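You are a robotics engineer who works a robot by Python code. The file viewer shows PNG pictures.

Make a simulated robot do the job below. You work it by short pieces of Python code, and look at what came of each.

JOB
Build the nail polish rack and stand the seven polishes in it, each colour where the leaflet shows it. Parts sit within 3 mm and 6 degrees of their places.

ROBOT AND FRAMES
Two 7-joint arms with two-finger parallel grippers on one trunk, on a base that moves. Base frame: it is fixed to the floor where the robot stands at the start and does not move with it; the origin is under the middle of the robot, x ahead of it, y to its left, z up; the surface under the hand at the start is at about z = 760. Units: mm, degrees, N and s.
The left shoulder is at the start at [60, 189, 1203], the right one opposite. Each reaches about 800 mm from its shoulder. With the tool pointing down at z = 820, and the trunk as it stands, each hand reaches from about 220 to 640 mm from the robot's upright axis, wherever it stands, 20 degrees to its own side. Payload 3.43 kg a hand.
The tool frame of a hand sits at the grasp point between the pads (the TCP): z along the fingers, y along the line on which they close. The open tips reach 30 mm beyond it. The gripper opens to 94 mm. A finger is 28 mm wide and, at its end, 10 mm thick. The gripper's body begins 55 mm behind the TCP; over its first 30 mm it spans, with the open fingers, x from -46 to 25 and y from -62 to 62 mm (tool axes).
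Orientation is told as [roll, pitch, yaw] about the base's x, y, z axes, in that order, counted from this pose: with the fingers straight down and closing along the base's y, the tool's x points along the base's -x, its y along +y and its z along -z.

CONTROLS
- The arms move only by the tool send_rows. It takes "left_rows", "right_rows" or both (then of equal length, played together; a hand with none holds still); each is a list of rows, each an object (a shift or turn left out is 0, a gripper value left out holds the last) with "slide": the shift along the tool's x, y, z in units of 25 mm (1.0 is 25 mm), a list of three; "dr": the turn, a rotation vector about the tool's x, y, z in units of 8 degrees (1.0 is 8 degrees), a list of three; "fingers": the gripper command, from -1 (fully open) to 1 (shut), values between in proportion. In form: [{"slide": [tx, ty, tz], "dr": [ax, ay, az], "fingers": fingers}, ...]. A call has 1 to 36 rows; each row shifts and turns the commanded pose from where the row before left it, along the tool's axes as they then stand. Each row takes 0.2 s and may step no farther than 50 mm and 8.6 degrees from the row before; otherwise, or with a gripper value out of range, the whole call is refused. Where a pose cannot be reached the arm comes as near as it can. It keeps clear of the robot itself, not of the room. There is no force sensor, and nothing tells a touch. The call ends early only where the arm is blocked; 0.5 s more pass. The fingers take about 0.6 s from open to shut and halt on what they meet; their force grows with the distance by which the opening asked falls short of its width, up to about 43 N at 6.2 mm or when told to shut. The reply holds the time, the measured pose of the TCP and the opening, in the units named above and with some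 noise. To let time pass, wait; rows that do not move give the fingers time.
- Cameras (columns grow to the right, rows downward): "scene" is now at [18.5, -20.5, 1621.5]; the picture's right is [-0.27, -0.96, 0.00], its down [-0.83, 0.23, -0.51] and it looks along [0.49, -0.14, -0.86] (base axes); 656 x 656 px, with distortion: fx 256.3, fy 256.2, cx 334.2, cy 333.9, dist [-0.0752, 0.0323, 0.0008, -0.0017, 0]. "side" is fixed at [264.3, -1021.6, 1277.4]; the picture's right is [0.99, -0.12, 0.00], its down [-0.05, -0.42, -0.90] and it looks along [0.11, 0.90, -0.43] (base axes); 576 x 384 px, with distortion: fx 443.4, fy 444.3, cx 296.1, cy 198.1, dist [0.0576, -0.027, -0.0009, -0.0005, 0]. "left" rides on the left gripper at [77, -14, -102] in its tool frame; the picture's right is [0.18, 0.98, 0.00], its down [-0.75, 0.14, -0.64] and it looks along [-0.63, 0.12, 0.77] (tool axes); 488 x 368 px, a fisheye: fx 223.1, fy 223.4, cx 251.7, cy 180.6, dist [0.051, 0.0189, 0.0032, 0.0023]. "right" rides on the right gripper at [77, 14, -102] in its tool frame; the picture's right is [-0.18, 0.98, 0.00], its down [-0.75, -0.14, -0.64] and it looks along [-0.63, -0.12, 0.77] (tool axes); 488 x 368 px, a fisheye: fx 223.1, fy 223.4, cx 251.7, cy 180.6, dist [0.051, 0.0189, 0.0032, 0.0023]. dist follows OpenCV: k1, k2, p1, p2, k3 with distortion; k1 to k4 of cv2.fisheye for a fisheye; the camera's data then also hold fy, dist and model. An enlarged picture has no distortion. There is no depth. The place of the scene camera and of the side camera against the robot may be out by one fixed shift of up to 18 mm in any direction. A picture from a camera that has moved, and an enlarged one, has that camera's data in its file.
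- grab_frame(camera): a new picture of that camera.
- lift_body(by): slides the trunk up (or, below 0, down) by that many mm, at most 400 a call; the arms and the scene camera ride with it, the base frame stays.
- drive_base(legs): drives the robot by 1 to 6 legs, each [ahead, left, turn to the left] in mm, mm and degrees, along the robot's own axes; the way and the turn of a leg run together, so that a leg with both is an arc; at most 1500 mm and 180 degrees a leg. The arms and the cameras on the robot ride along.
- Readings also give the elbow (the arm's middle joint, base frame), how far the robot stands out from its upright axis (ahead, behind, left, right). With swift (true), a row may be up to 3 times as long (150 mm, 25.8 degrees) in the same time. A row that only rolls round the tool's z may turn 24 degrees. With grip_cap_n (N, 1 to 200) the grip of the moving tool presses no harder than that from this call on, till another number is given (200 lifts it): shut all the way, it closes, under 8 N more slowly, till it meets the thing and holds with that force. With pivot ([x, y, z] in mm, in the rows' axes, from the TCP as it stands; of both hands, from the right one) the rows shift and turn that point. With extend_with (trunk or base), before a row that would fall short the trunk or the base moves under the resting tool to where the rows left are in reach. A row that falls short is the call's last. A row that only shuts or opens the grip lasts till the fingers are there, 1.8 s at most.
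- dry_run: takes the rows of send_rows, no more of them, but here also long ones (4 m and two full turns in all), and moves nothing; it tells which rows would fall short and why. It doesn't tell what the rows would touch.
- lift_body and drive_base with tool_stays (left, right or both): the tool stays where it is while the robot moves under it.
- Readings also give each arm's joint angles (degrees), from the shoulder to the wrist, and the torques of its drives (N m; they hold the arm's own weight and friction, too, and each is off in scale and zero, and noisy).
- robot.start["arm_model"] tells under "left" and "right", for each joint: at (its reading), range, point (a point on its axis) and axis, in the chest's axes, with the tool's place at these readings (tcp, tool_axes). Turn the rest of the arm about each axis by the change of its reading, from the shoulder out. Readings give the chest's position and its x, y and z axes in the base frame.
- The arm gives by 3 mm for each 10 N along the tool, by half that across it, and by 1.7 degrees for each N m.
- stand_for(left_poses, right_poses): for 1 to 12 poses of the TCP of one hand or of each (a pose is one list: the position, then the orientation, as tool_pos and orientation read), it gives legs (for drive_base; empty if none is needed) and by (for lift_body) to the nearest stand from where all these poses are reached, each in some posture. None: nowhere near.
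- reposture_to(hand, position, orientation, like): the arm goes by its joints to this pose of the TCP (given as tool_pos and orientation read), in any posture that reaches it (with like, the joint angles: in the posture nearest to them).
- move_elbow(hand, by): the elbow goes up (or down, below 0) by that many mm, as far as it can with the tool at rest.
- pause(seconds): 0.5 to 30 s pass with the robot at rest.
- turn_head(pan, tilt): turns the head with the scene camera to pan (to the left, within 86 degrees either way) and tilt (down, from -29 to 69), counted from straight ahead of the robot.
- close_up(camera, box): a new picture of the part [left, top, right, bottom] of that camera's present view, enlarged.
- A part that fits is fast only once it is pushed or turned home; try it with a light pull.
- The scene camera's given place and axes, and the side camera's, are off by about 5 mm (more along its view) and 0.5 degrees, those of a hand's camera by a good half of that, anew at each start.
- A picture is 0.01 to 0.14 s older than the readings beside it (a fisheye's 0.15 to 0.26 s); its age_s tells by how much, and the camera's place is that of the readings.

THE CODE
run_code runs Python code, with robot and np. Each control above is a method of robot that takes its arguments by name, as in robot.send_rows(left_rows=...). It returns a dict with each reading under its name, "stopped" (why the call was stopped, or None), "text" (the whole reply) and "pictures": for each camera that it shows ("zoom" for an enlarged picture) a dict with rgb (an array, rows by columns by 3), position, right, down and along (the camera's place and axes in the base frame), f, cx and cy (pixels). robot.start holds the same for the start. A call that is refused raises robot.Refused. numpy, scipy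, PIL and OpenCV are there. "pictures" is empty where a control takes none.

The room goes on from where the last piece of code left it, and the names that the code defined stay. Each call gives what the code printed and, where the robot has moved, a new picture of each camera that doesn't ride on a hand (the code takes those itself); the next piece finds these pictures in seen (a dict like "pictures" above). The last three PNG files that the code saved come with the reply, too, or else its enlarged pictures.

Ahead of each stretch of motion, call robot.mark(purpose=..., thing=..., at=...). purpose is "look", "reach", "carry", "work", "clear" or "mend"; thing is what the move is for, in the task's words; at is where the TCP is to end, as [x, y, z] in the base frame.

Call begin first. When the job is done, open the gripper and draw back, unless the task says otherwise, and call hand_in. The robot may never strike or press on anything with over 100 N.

Request:
begin()

```text
The code runs in /workdir/runs/start0.
t: 0.0
left_tool_pos: [483.8, 288.0, 1041.5]
left_orientation: [0.0, 0.2, 0.0]
left_finger_gap: 93.8
left_joint angles: [13.4, 30.7, 17.1, 88.7, 0.0, 43.4, -13.4]
left_joint torques: [0.3, -20.08, -9.2, -5.23, 0.12, 0.1, -0.11]
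left_elbow: [276.1, 238.1, 1417.8]
right_tool_pos: [385.8, -148.5, 1076.2]
right_orientation: [0.0, 0.1, -0.1]
right_finger_gap: 94.0
right_joint angles: [-7.0, 13.6, 13.9, 117.1, 0.0, 35.4, 7.0]
right_joint torques: [0.79, -6.99, -7.14, -6.18, -0.03, 0.04, -0.01]
right_elbow: [200.2, -170.8, 1480.7]
trunk travel left (down, up): [-775.0, 215.0]
robot x, y, heading: [-0.1, 0.1, -0.0]
stands out: [533.0, 230.0, 352.0, 261.0]
chest position: [2.9, 0.7, 1203.3]
chest axes: [[1.0, 0.0, -0.0017], [0.0, 1.0, -0.0004], [0.0017, 0.0004, 1.0]]
head pan, tilt: [-15.6, 59.2]
at 0 s; pictures: scene, side
```

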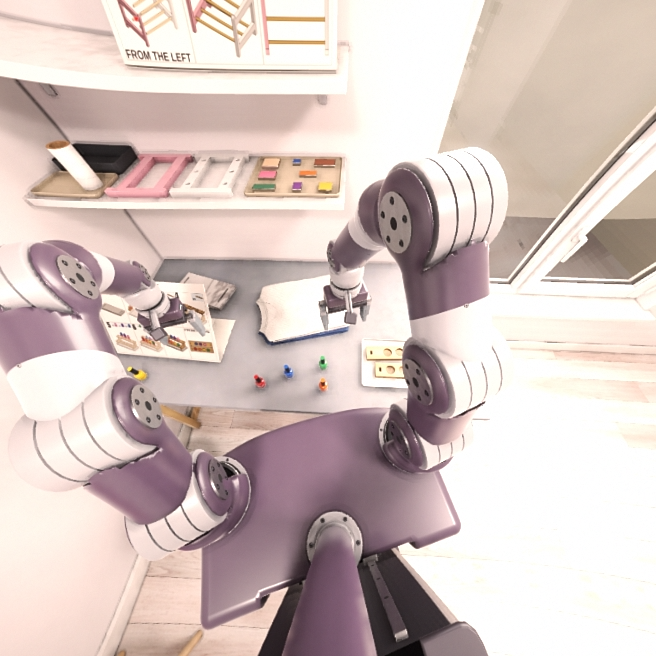

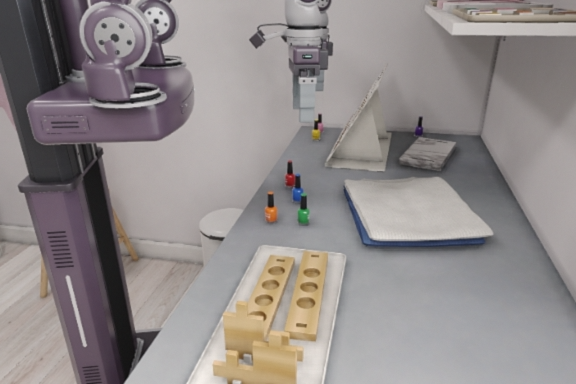

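```python
from PIL import Image
import cv2, json
print(robot.start.keys())
print({k:v for k,v in robot.start.items() if k not in ('pictures','text','arm_model')})
print(robot.start['arm_model'])
for k,p in robot.start['pictures'].items():
    print(k,{a:b for a,b in p.items() if a!='rgb'})
a=robot.close_up(camera='scene',box=[90,260,250,420])
b=robot.close_up(camera='side',box=[170,230,370,384])
c=robot.close_up(camera='side',box=[250,50,470,240])
print({a:b for a,b in c['pictures']['zoom'].items() if a!='rgb'}, c['pictures']['zoom']['rgb'].shape)
```

```text
dict_keys(['stopped', 'text', 't', 'left_tool_pos', 'left_orientation', 'left_finger_gap', 'left_joint angles', 'left_joint torques', 'left_elbow', 'right_tool_pos', 'right_orientation', 'right_finger_gap', 'right_joint angles', 'right_joint torques', 'right_elbow', 'trunk travel left (down, up)', 'robot x, y, heading', 'stands out', 'chest position', 'chest axes', 'head pan, tilt', 'pictures', 'arm_model'])
{'stopped': None, 't': 0.0, 'left_tool_pos': [483.8, 288.0, 1041.5], 'left_orientation': [0.0, 0.2, 0.0], 'left_finger_gap': 93.8, 'left_joint angles': [13.4, 30.7, 17.1, 88.7, 0.0, 43.4, -13.4], 'left_joint torques': [0.3, -20.08, -9.2, -5.23, 0.12, 0.1, -0.11], 'left_elbow': [276.1, 238.1, 1417.8], 'right_tool_pos': [385.8, -148.5, 1076.2], 'right_orientation': [0.0, 0.1, -0.1], 'right_finger_gap': 94.0, 'right_joint angles': [-7.0, 13.6, 13.9, 117.1, 0.0, 35.4, 7.0], 'right_joint torques': [0.79, -6.99, -7.14, -6.18, -0.03, 0.04, -0.01], 'right_elbow': [200.2, -170.8, 1480.7], 'trunk travel left (down, up)': [-775.0, 215.0], 'robot x, y, heading': [-0.1, 0.1, -0.0], 'stands out': [533.0, 230.0, 352.0, 261.0], 'chest position': [2.9, 0.7, 1203.3], 'chest axes': [[1.0, 0.0, -0.0017], [0.0, 1.0, -0.0004], [0.0017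, 0.0004, 1.0]], 'head pan, tilt': [-15.6, 59.2]}
{'left': {'at': [13.38, 30.72, 17.12, 88.69, 0.01, 43.44, -13.38], 'range': [[-129.0, 129.0], [-18.0, 155.0], [-26.0, 95.0], [2.0, 147.0], [-164.0, 164.0], [-115.0, 55.0], [-172.0, 172.0]], 'point': [[58.2, 188.4, -99.4], [58.0, 188.4, 0.6], [136.7, 207.1, 137.2], [273.7, 239.6, 218.3], [356.1, 259.3, 179.5], [479.5, 288.6, 46.2], [479.6, 288.6, -23.8]], 'axis': [[-0.0017, -0.0004, 1.0], [-0.2314, 0.9729, 0.0], [-0.2314, 0.9729, 0.0], [-0.2314, 0.9729, 0.0], [-0.6706, -0.1595, 0.7245], [-0.2315, 0.9728, -0.0001], [-0.0024, -0.0005, 1.0]], 'slides': [False, False, False, False, False, False, False], 'tcp': [480.0, 288.7, -158.8], 'tool_axes': [[-1.0, 0.0, -0.0024], [0.0, 1.0, 0.0005], [0.0024, 0.0005, -1.0]]}, 'right': {'at': [-6.97, 13.57, 13.87, 117.11, -0.01, 35.41, 6.97], 'range': [[-129.0, 129.0], [-18.0, 155.0], [-26.0, 95.0], [2.0, 147.0], [-164.0, 164.0], [-115.0, 55.0], [-172.0, 172.0]], 'point': [[58.2, -189.3, -99.6], [58.0, -189.3, 0.4], [94.7, -184.9, 154.8], [197.7, -172.3, 279.9], [275.6, -162.8, 229.7], [381.8, -149.8, 80.0], [381.9, -149.7, 10.0]], 'axis': [[0.0017, 0.0004, -1.0], [-0.1213, 0.9926, 0.0002], [-0.1213, 0.9926, 0.0002], [-0.1213, 0.9926, 0.0002], [0.5771, 0.0707, -0.8136], [-0.1215, 0.9926, 0.0001], [0.0024, 0.0004, -1.0]], 'slides': [False, False, False, False, False, False, False], 'tcp': [382.3, -149.7, -125.0], 'tool_axes': [[-1.0, -0.0001, -0.0024], [-0.0001, 1.0, 0.0004], [0.0024, 0.0004, -1.0]]}}
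scene {'position': array([  18.5,  -20.5, 1621.5]), 'right': array([-2.689e-01, -9.632e-01,  8.000e-04]), 'down': array([-0.8279,  0.2307, -0.5111]), 'along': array([ 0.4921, -0.1382, -0.8595]), 'f': 256.3, 'cx': 334.2, 'cy': 333.9, 'fy': 256.2, 'dist': array([-0.0752,  0.0323,  0.0008, -0.0017,  0.    ]), 'model': 'radial', 'age_s': 0.044}
right {'position': array([ 307.8, -134.2, 1177.2]), 'right': array([ 1.849e-01,  9.827e-01, -2.000e-04]), 'down': array([ 0.7541, -0.1417,  0.6412]), 'along': array([ 0.6302, -0.1187, -0.7674]), 'f': 223.1, 'cx': 251.7, 'cy': 180.6, 'fy': 223.4, 'dist': array([0.051 , 0.0189, 0.0032, 0.0023]), 'model': 'fisheye', 'age_s': 0.211}
left {'position': array([ 404.4,  274.1, 1142.7]), 'right': array([-0.1825,  0.9832,  0.    ]), 'down': array([0.7545, 0.14  , 0.6411]), 'along': array([ 0.6304,  0.117 , -0.7674]), 'f': 223.1, 'cx': 251.7, 'cy': 180.6, 'fy': 223.4, 'dist': array([0.051 , 0.0189, 0.0032, 0.0023]), 'model': 'fisheye', 'age_s': 0.244}
side {'position': array([  264.3, -1021.6,  1277.4]), 'right': array([ 0.9927, -0.1205,  0.    ]), 'down': array([-0.0513, -0.423 , -0.9047]), 'along': array([ 0.109 ,  0.8981, -0.4261]), 'f': 443.4, 'cx': 296.1, 'cy': 198.1, 'fy': 444.3, 'dist': array([ 0.0576, -0.027 , -0.0009, -0.0005,  0.    ]), 'model': 'radial', 'age_s': 0.082}
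{'position': array([  264.3, -1021.6,  1277.4]), 'right': array([ 0.9927, -0.1205,  0.    ]), 'down': array([-0.0513, -0.423 , -0.9047]), 'along': array([ 0.109 ,  0.8981, -0.4261]), 'f': 903.4, 'cx': 159.0, 'cy': 298.8, 'age_s': 0.082} (384, 576, 3)
at 0 s; pictures: 002_zoom.png, 003_zoom.png, 004_zoom.png
```

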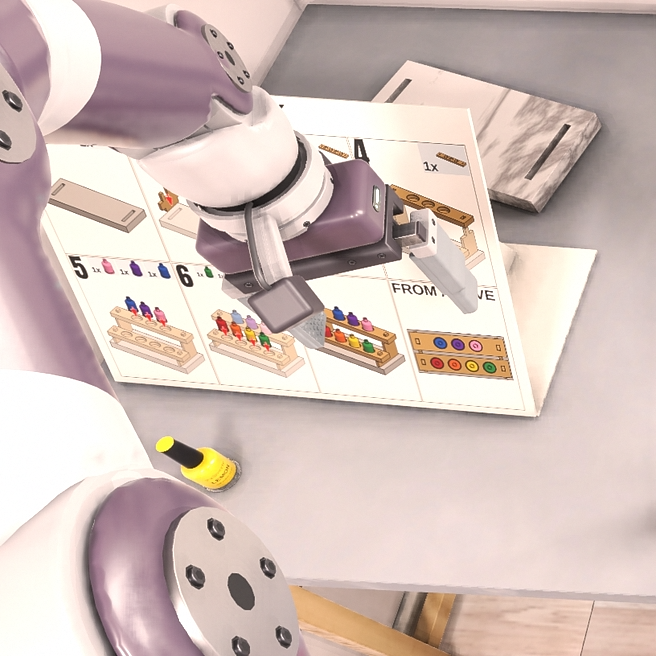

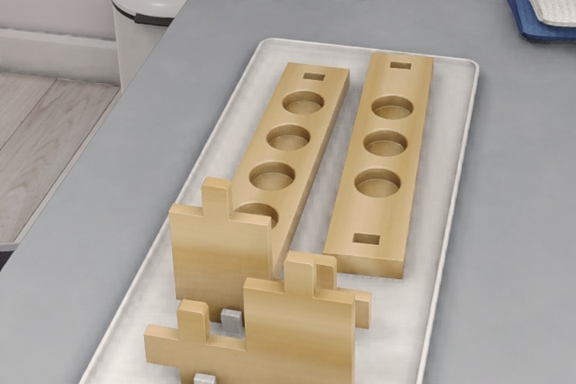

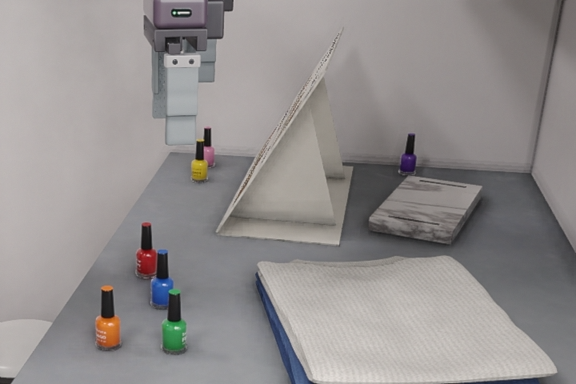

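```python
def sv(p,name,s=1):
    im=Image.fromarray(p['rgb'] if isinstance(p,dict) else p)
    if s!=1: im=im.resize((int(im.width*s),int(im.height*s)),Image.LANCZOS)
    im.save(name)
L=robot.grab_frame(camera='left')['pictures']['left']
R=robot.grab_frame(camera='right')['pictures']['right']
sv(L,'l.png',2); sv(R,'r.png',2)
z=robot.close_up(camera='scene',box=[100,0,360,200])['pictures']['zoom']; sv(z,'z.png')
```

```text
at 0 s; pictures: l.png, r.png, z.png
```

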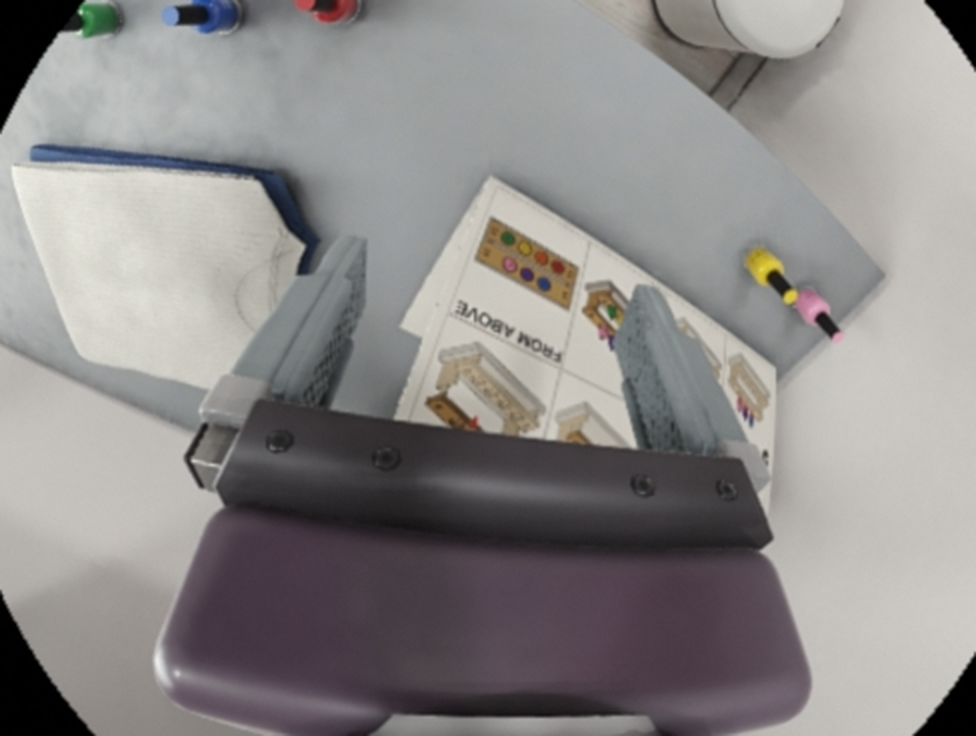

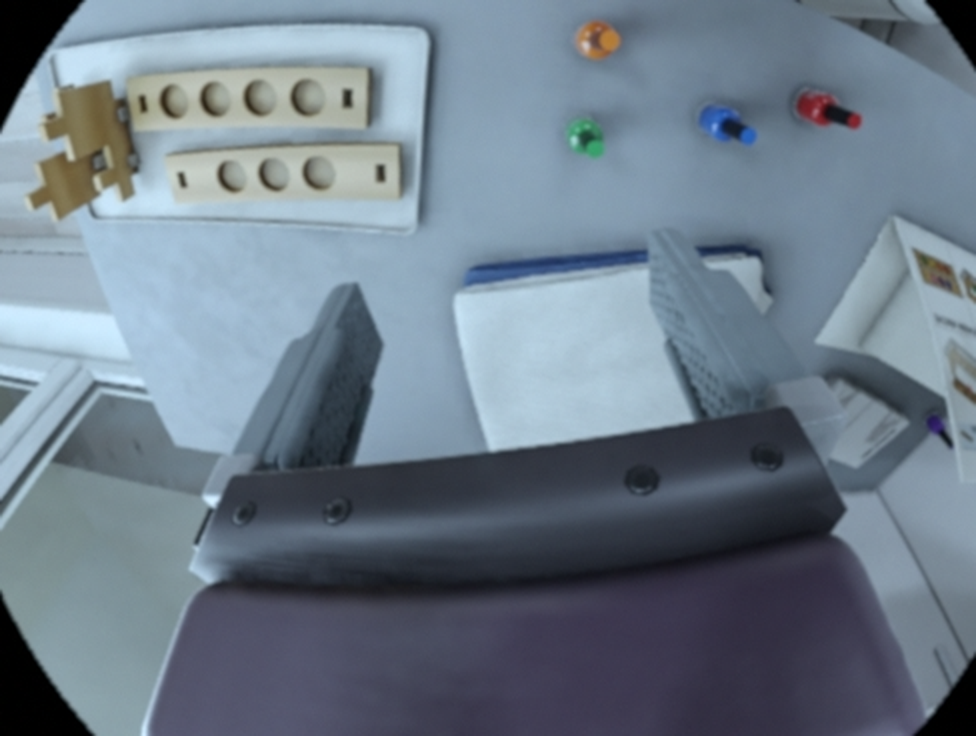

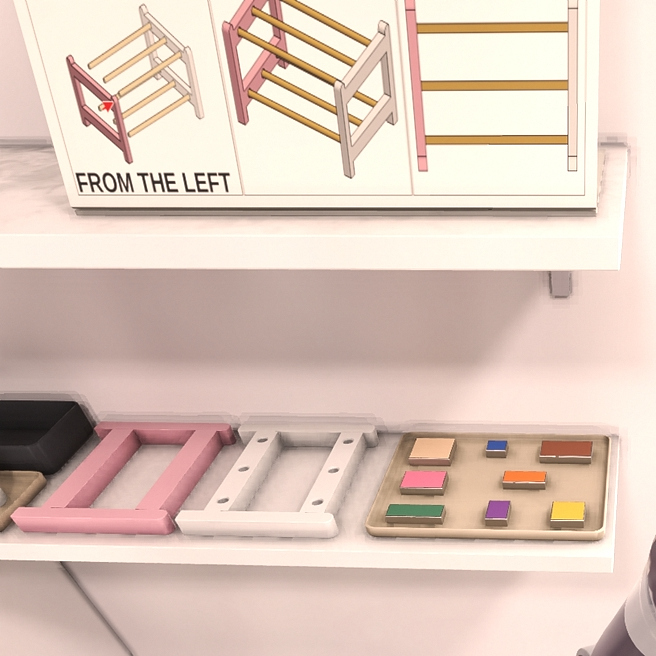

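```python
z=robot.close_up(camera='scene',box=[100,290,170,360])['pictures']['zoom']; sv(z,'z1.png',1.4)
z=robot.close_up(camera='scene',box=[155,295,225,365])['pictures']['zoom']; sv(z,'z2.png',1.4)
z=robot.close_up(camera='left',box=[190,80,400,230])['pictures']['zoom']; sv(z['rgb'][::-1,::-1],'z3.png',2)
```

```text
at 0 s; pictures: z1.png, z2.png, z3.png
```

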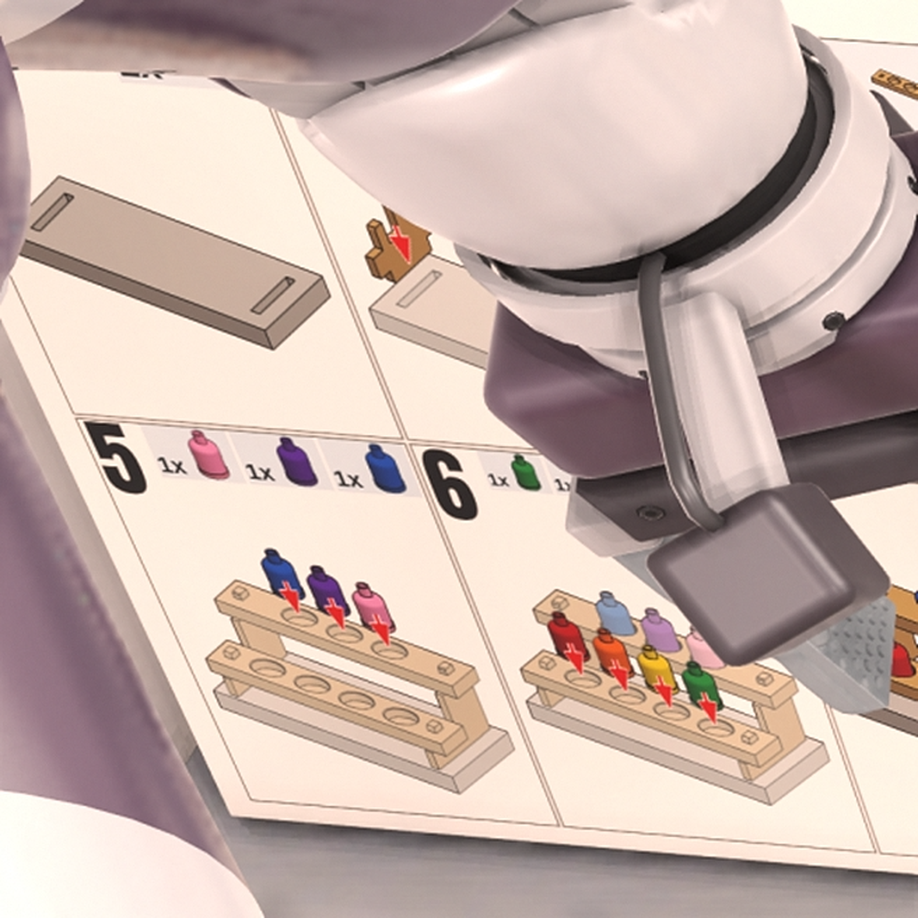

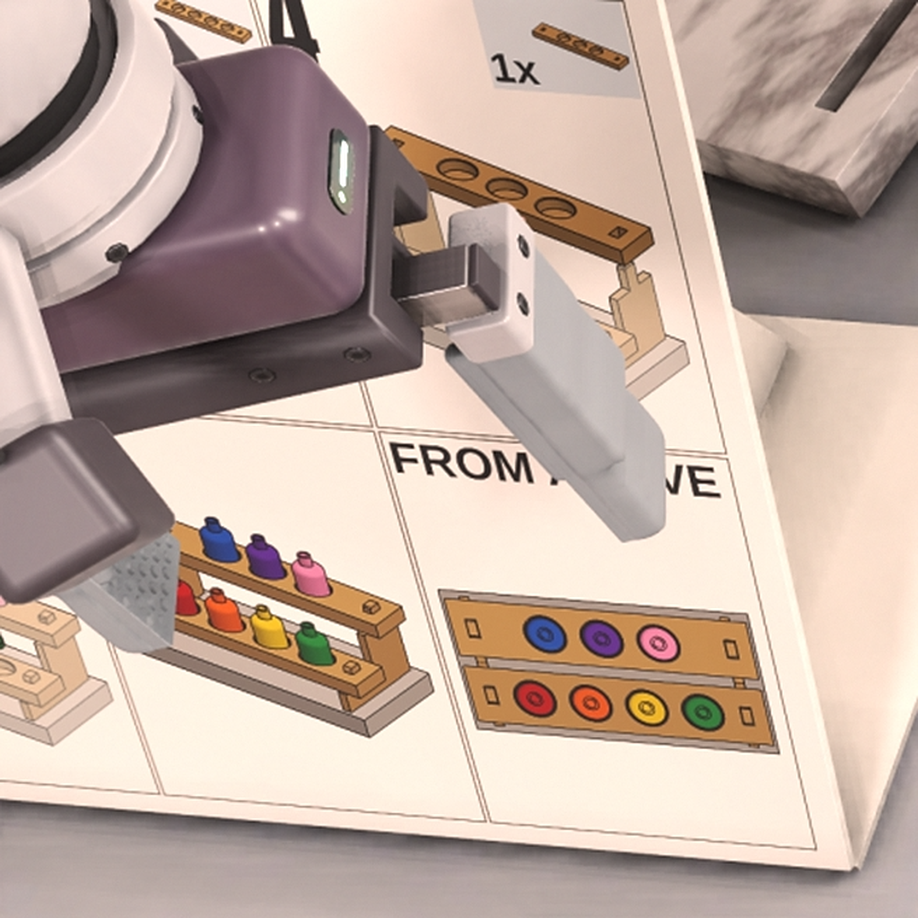

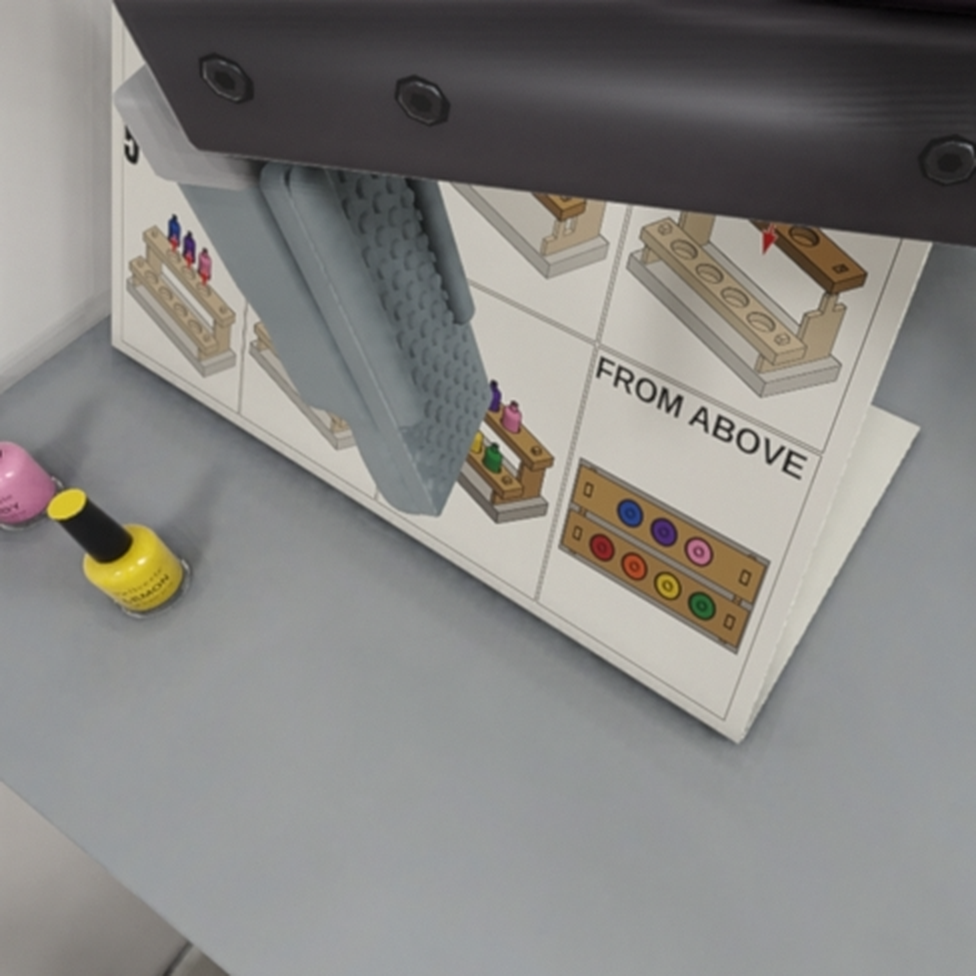

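```python
from scipy.spatial.transform import Rotation as Rot
from scipy.optimize import least_squares
np.set_printoptions(precision=1,suppress=True,linewidth=150)
def K(p): return np.array([[p['f'],0,p['cx']],[0,p.get('fy',p['f']),p['cy']],[0,0,1.]])
def Rc(p):
    M=np.array([p['right'],p['down'],p['along']],float).T
    u,s,vt=np.linalg.svd(M); return u@vt
def ray(p,uv):
    uv=np.array(uv,float).reshape(-1,1,2)
    m=p.get('model')
    if m=='fisheye': n=cv2.fisheye.undistortPoints(uv,K(p),np.array(p['dist'],float))
    elif m=='radial': n=cv2.undistortPointsIter(uv,K(p),np.array(p['dist'],float),None,None,(3,100,1e-9)) if hasattr(cv2,'undistortPointsIter') else cv2.undistortPoints(uv,K(p),np.array(p['dist'],float))
    else: n=cv2.undistortPoints(uv,K(p),None)
    n=n.reshape(-1,2); d=np.c_[n,np.ones(len(n))]@Rc(p).T
    d/=np.linalg.norm(d,axis=1)[:,None]
    return d if len(d)>1 else d[0]
def proj(p,X):
    X=np.array(X,float).reshape(-1,3); c=(X-p['position'])@Rc(p)
    m=p.get('model')
    if m=='fisheye': uv=cv2.fisheye.projectPoints(c.reshape(-1,1,3),np.zeros(3),np.zeros(3),K(p),np.array(p['dist'],float))[0]
    else: uv=cv2.projectPoints(c.reshape(-1,1,3),np.zeros(3),np.zeros(3),K(p),np.array(p['dist'],float) if m=='radial' else None)[0]
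    uv=uv.reshape(-1,2); return uv if len(uv)>1 else uv[0]
def onz(p,uv,z):
    d=ray(p,uv); o=np.array(p['position'],float)
    return o+d*((z-o[2])/d[...,2])[...,None] if d.ndim>1 else o+d*(z-o[2])/d[2]
def tri(*obs):
    A=np.zeros((3,3));b=np.zeros(3)
    for p,uv in obs:
        d=ray(p,uv);M=np.eye(3)-np.outer(d,d);A+=M;b+=M@p['position']
    X=np.linalg.solve(A,b)
    return X,[round(float(np.linalg.norm(np.cross(X-p['position'],ray(p,uv)))),1) for p,uv in obs]
def zoom(cam,box,name=None,s=1):
    z=robot.close_up(camera=cam,box=[int(round(b)) for b in box])['pictures']['zoom']
    if name: sv(z,name,s)
    return z
S0=robot.start['pictures']['scene']; D0=robot.start['pictures']['side']
zb1=zoom('scene',[175,262,245,332],'z1.png')
zb2=zoom('side',[385,110,475,180],'z2.png',1.5)
zt1=zoom('right',[15,0,225,125],'z3.png',1)
print(zb1['rgb'].shape,zb2['rgb'].shape,zt1['rgb'].shape)
```

```text
(656, 656, 3) (384, 576, 3) (488, 488, 3)
at 0 s; pictures: z1.png, z2.png, z3.png
```

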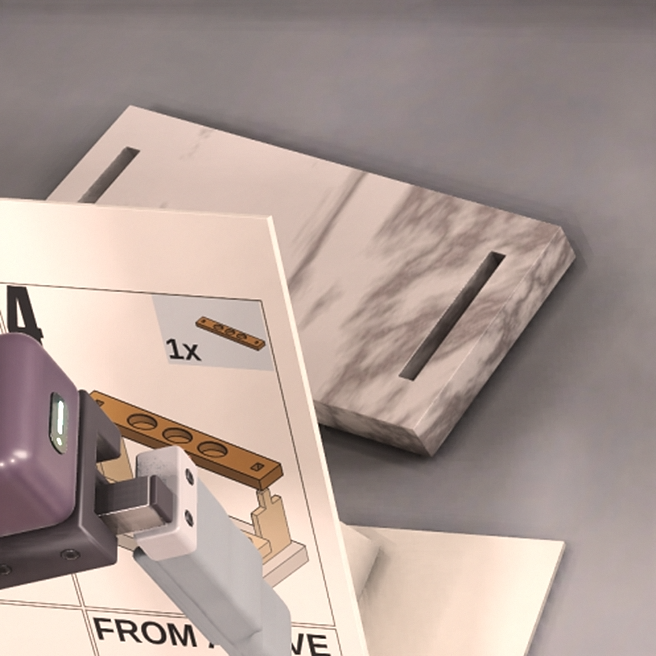

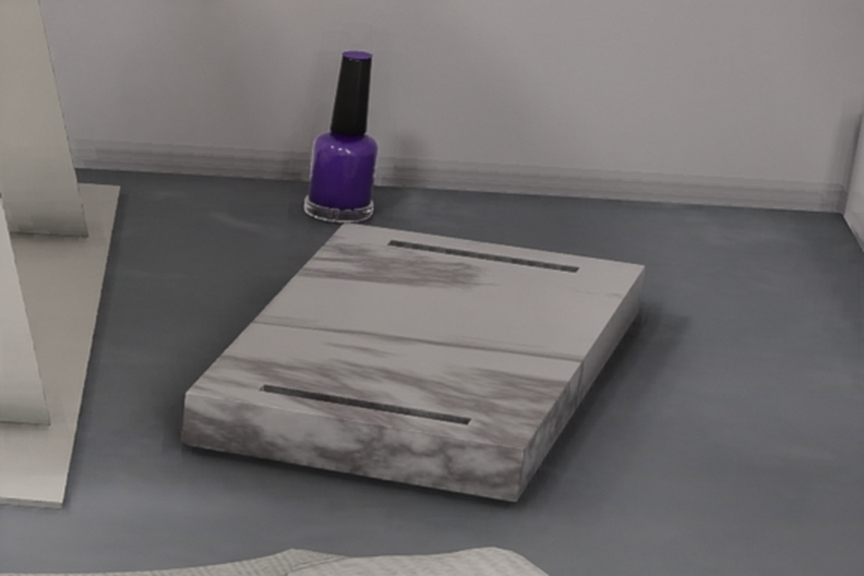

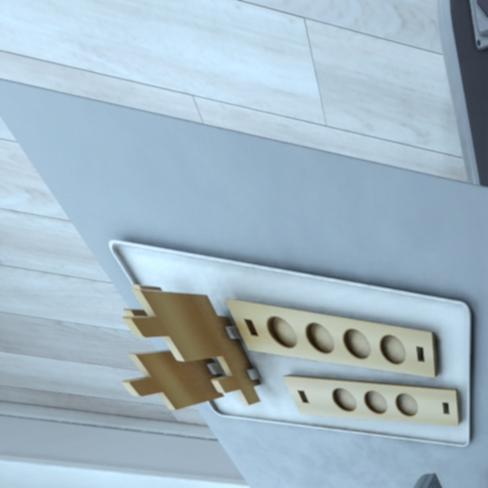

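```python
def q(x,y,s): return ((x+.5)/s-.5,(y+.5)/s-.5)
for n,a,b in [('FL',(131,105),(644,265)),('FR',(560,227),(523,449)),('NR',(415,428),(187,390)),('NRb',(431,456),(181,444)),('FRb',(577,257),(517,501))]:
    print(n,*tri((zb1,a),(zb2,q(*b,1.5))))
zt2=zoom('right',[10,25,90,125],'z1.png',2)
zt3=zoom('side',[205,290,325,384],'z2.png',1.6)
zt4=zoom('scene',[350,325,420,395],'z3.png',1.2)
```

```text
FL [995.2 395.1 785.7] [4.7, 4.7]
FR [855.5 194.5 785.3] [4.0, 4.0]
NR [750.2 266.8 786.9] [4.5, 4.5]
NRb [750.8 268.1 764.4] [4.2, 4.2]
FRb [855.1 193.3 764.6] [4.7, 4.7]
at 0 s; pictures: z1.png, z2.png, z3.png
```

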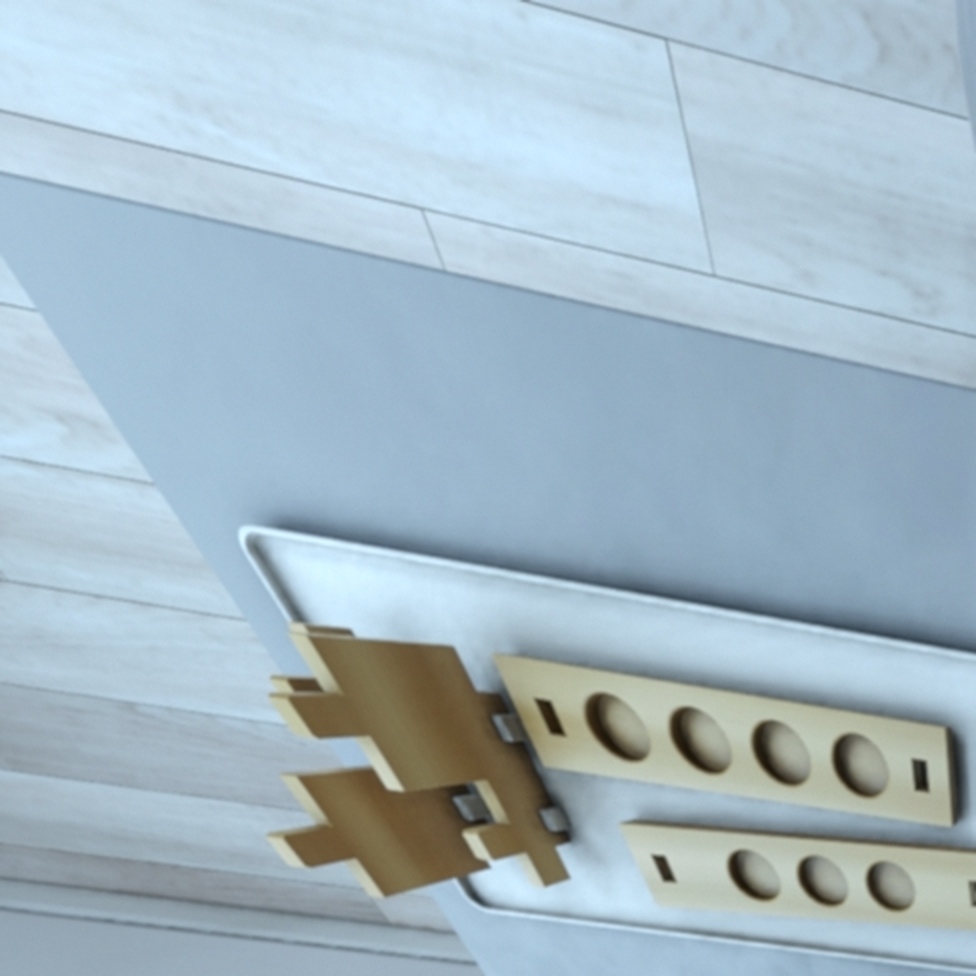

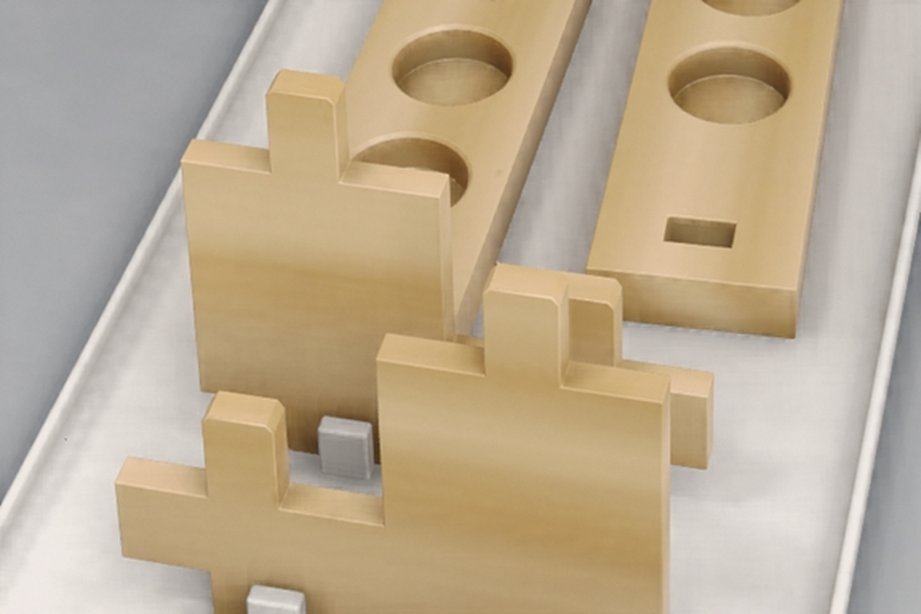

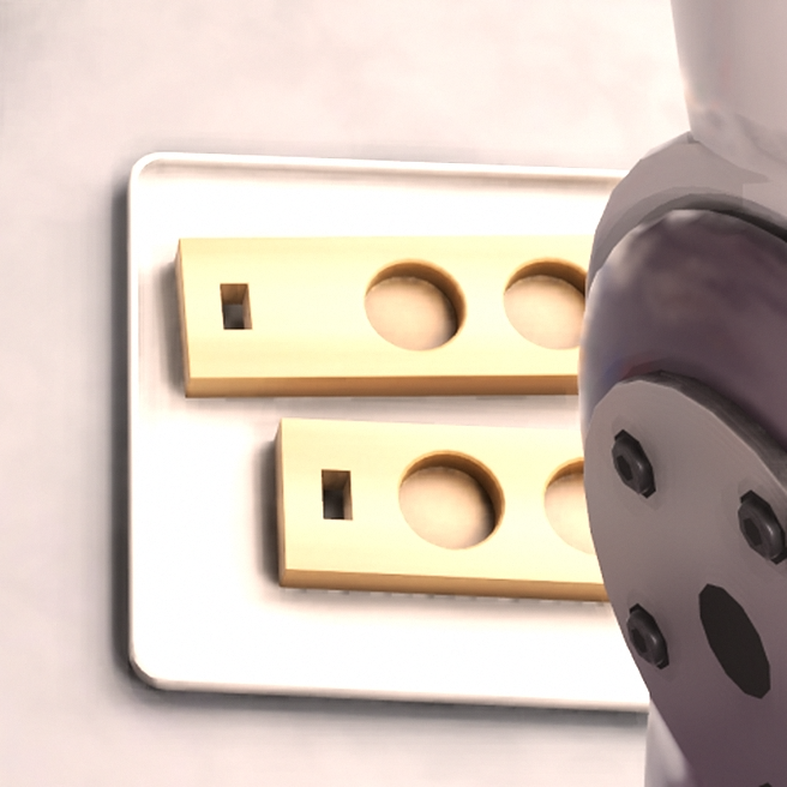

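```python
def ortho(p,x0,x1,y0,y1,z,res=1.0,grid=100):
    # image up = +x, image left = +y
    xs=np.arange(x1,x0,-res); ys=np.arange(y1,y0,-res)
    X,Y=np.meshgrid(xs,ys,indexing='ij')
    P=np.c_[X.ravel(),Y.ravel(),np.full(X.size,z)]
    uv=proj(p,P).astype(np.float32)
    front=((P-p['position'])@Rc(p))[:,2]>1
    uv[~front]=-10
    im=cv2.remap(np.ascontiguousarray(p['rgb']),uv[:,0].reshape(X.shape),uv[:,1].reshape(X.shape),cv2.INTER_CUBIC)
    if grid:
        for x in np.arange(np.ceil(x0/grid)*grid,x1,grid):
            r=int(round((x1-x)/res)); cv2.line(im,(0,r),(im.shape[1],r),(0,160,255),1); cv2.putText(im,'%d'%x,(2,r-2),0,0.4,(255,0,0),1)
        for y in np.arange(np.ceil(y0/grid)*grid,y1,grid):
            c=int(round((y1-y)/res)); cv2.line(im,(c,0),(c,im.shape[0]),(0,160,255),1); cv2.putText(im,'%d'%y,(c+2,12),0,0.4,(255,0,0),1)
    return im
sv(ortho(S0,100,1200,-800,900,760,1.5),'o1.png')
sv(ortho(D0,100,1200,-800,900,760,1.5),'o2.png')
sv(ortho(R,100,1200,-800,900,760,1.5),'o3.png')
```

```text
at 0 s; pictures: o1.png, o2.png, o3.png
```

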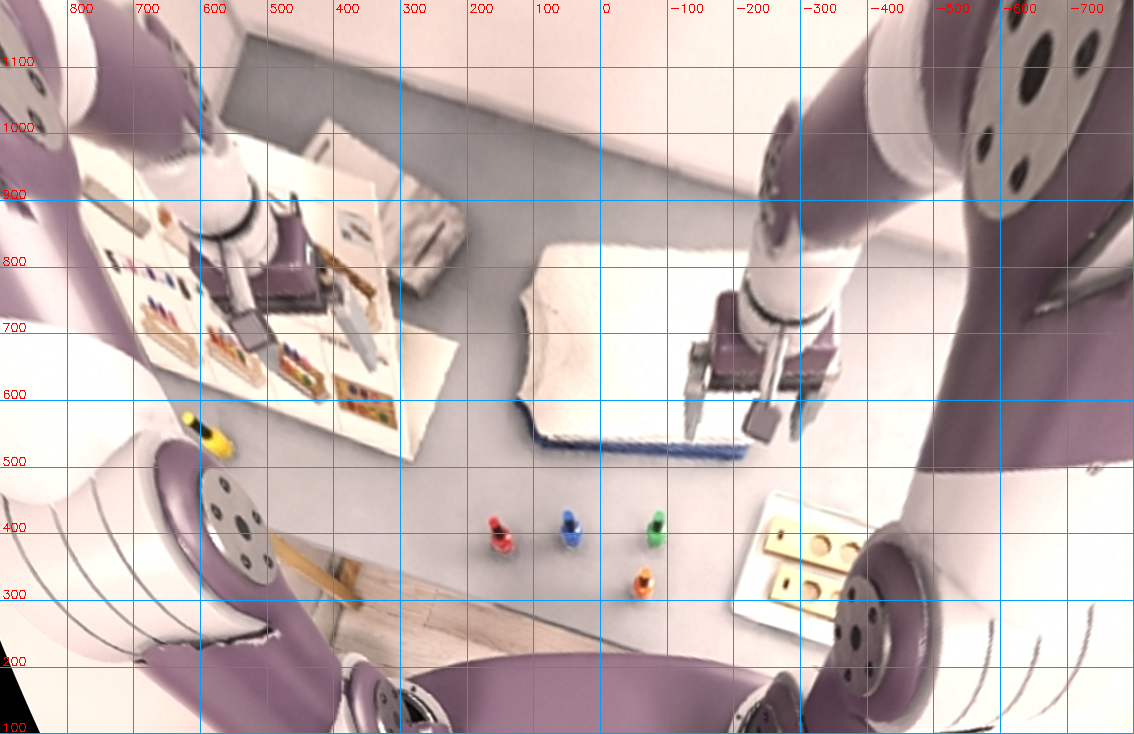

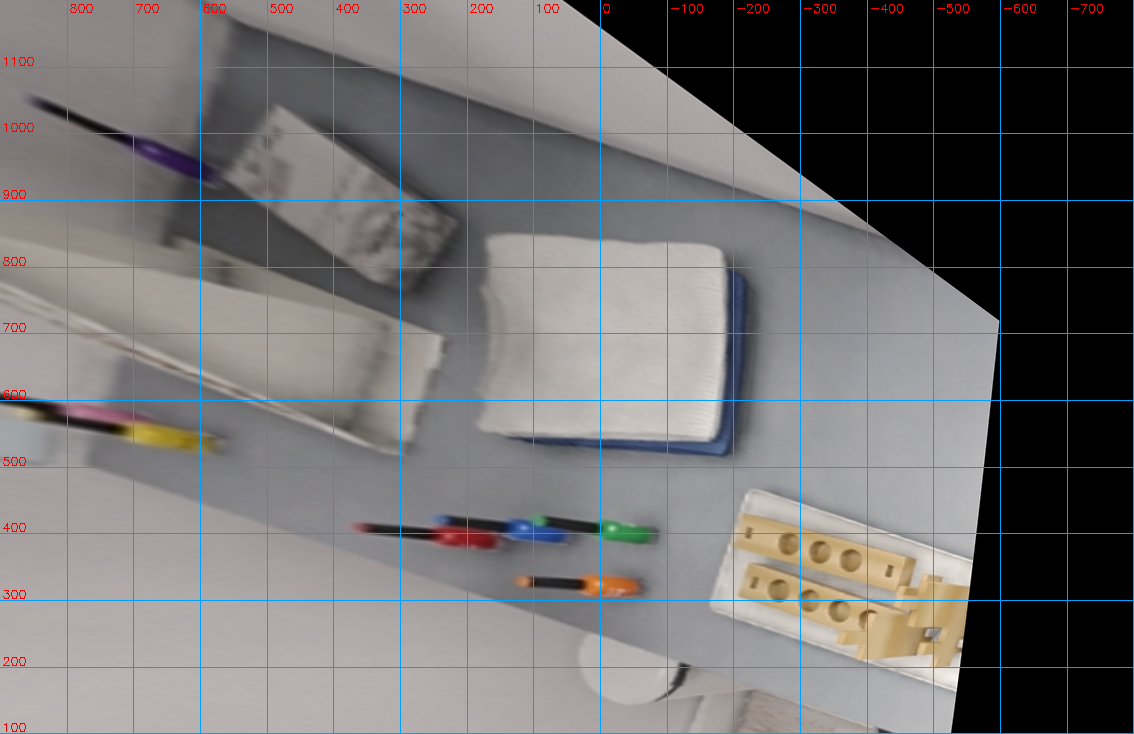

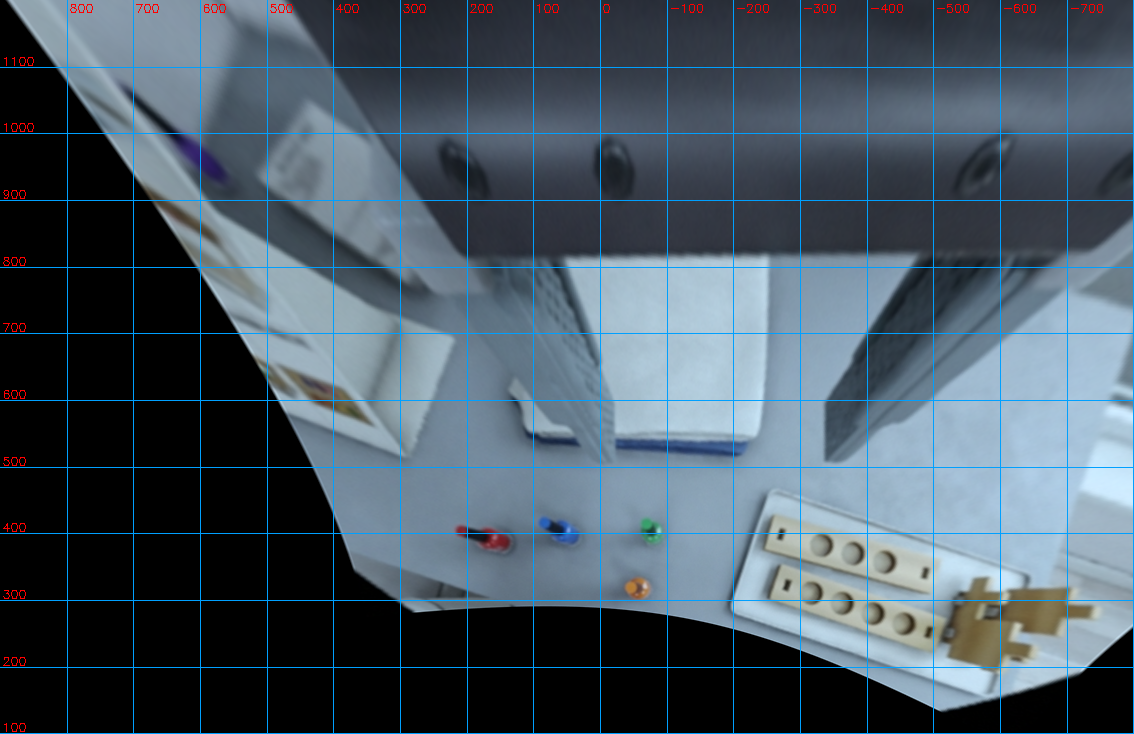

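```python
za=zoom('side',[400,0,576,117],'z1.png',1.5)
zb=zoom('scene',[250,140,370,260],'z2.png',1.2)
zc=zoom('scene',[80,380,500,656],'z3.png',1.4)
```

```text
at 0 s; pictures: z1.png, z2.png, z3.png
```

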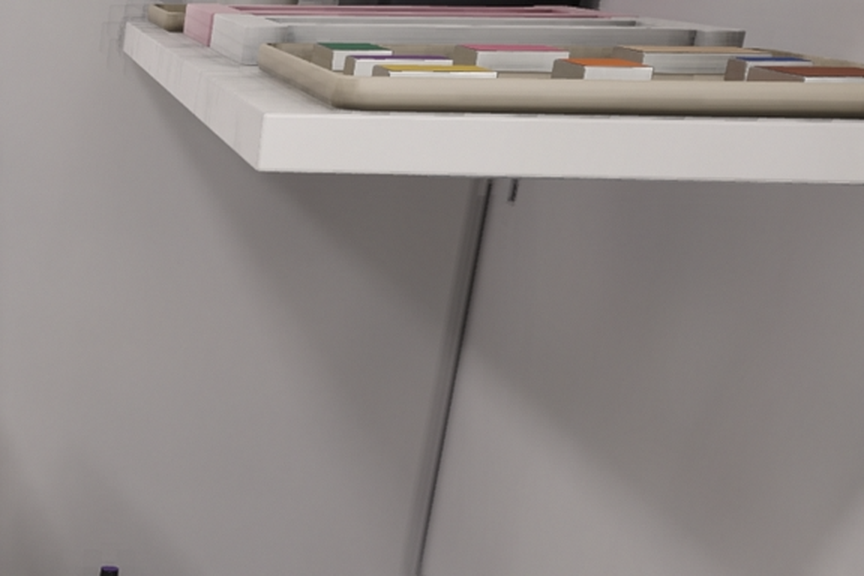

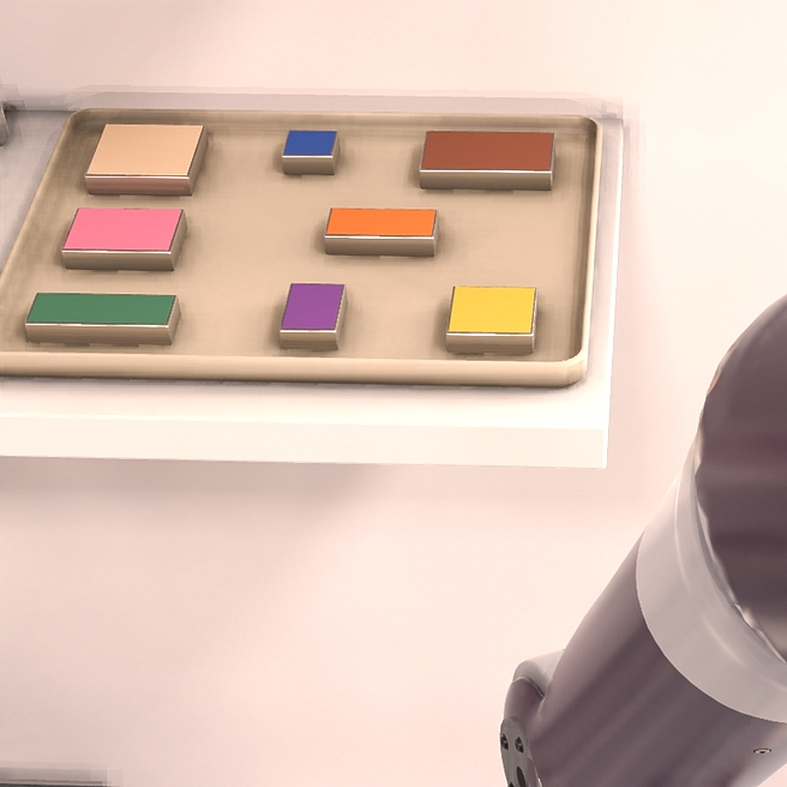

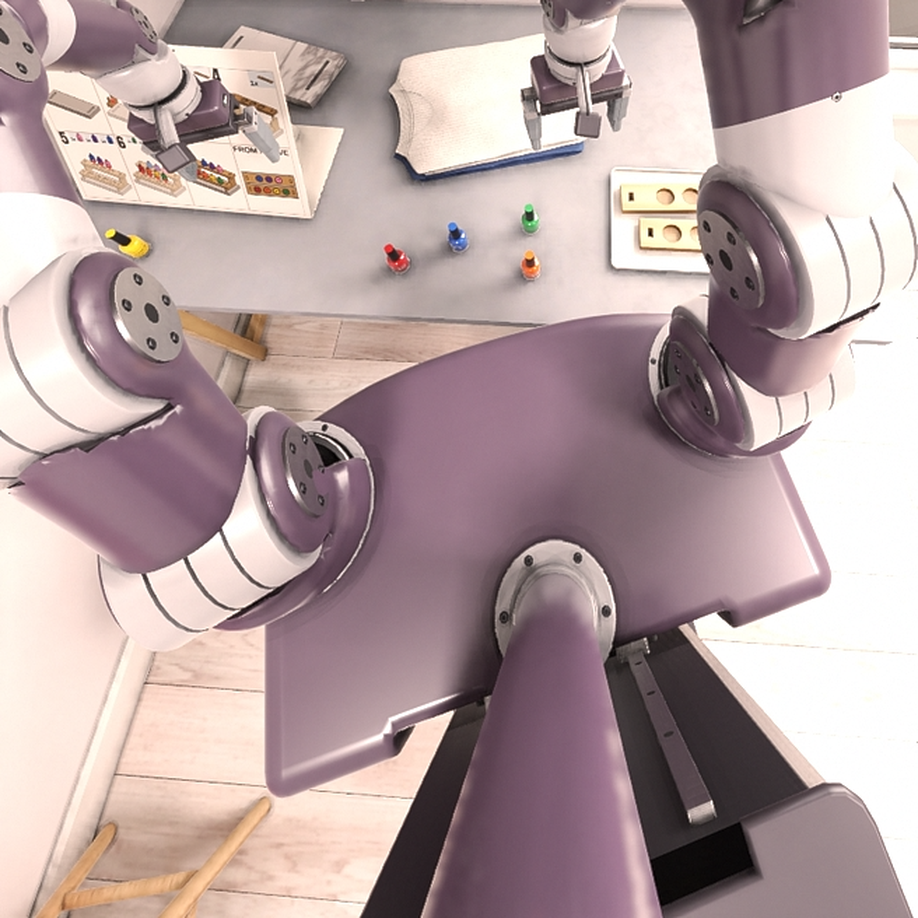

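```python
zd=zoom('side',[0,150,300,384],'z1.png',1.6)
sv(S0,'z2.png',1.6)
ze=zoom('side',[300,55,420,175],'z3.png',1.6)
```

```text
at 0 s; pictures: z1.png, z2.png, z3.png
```

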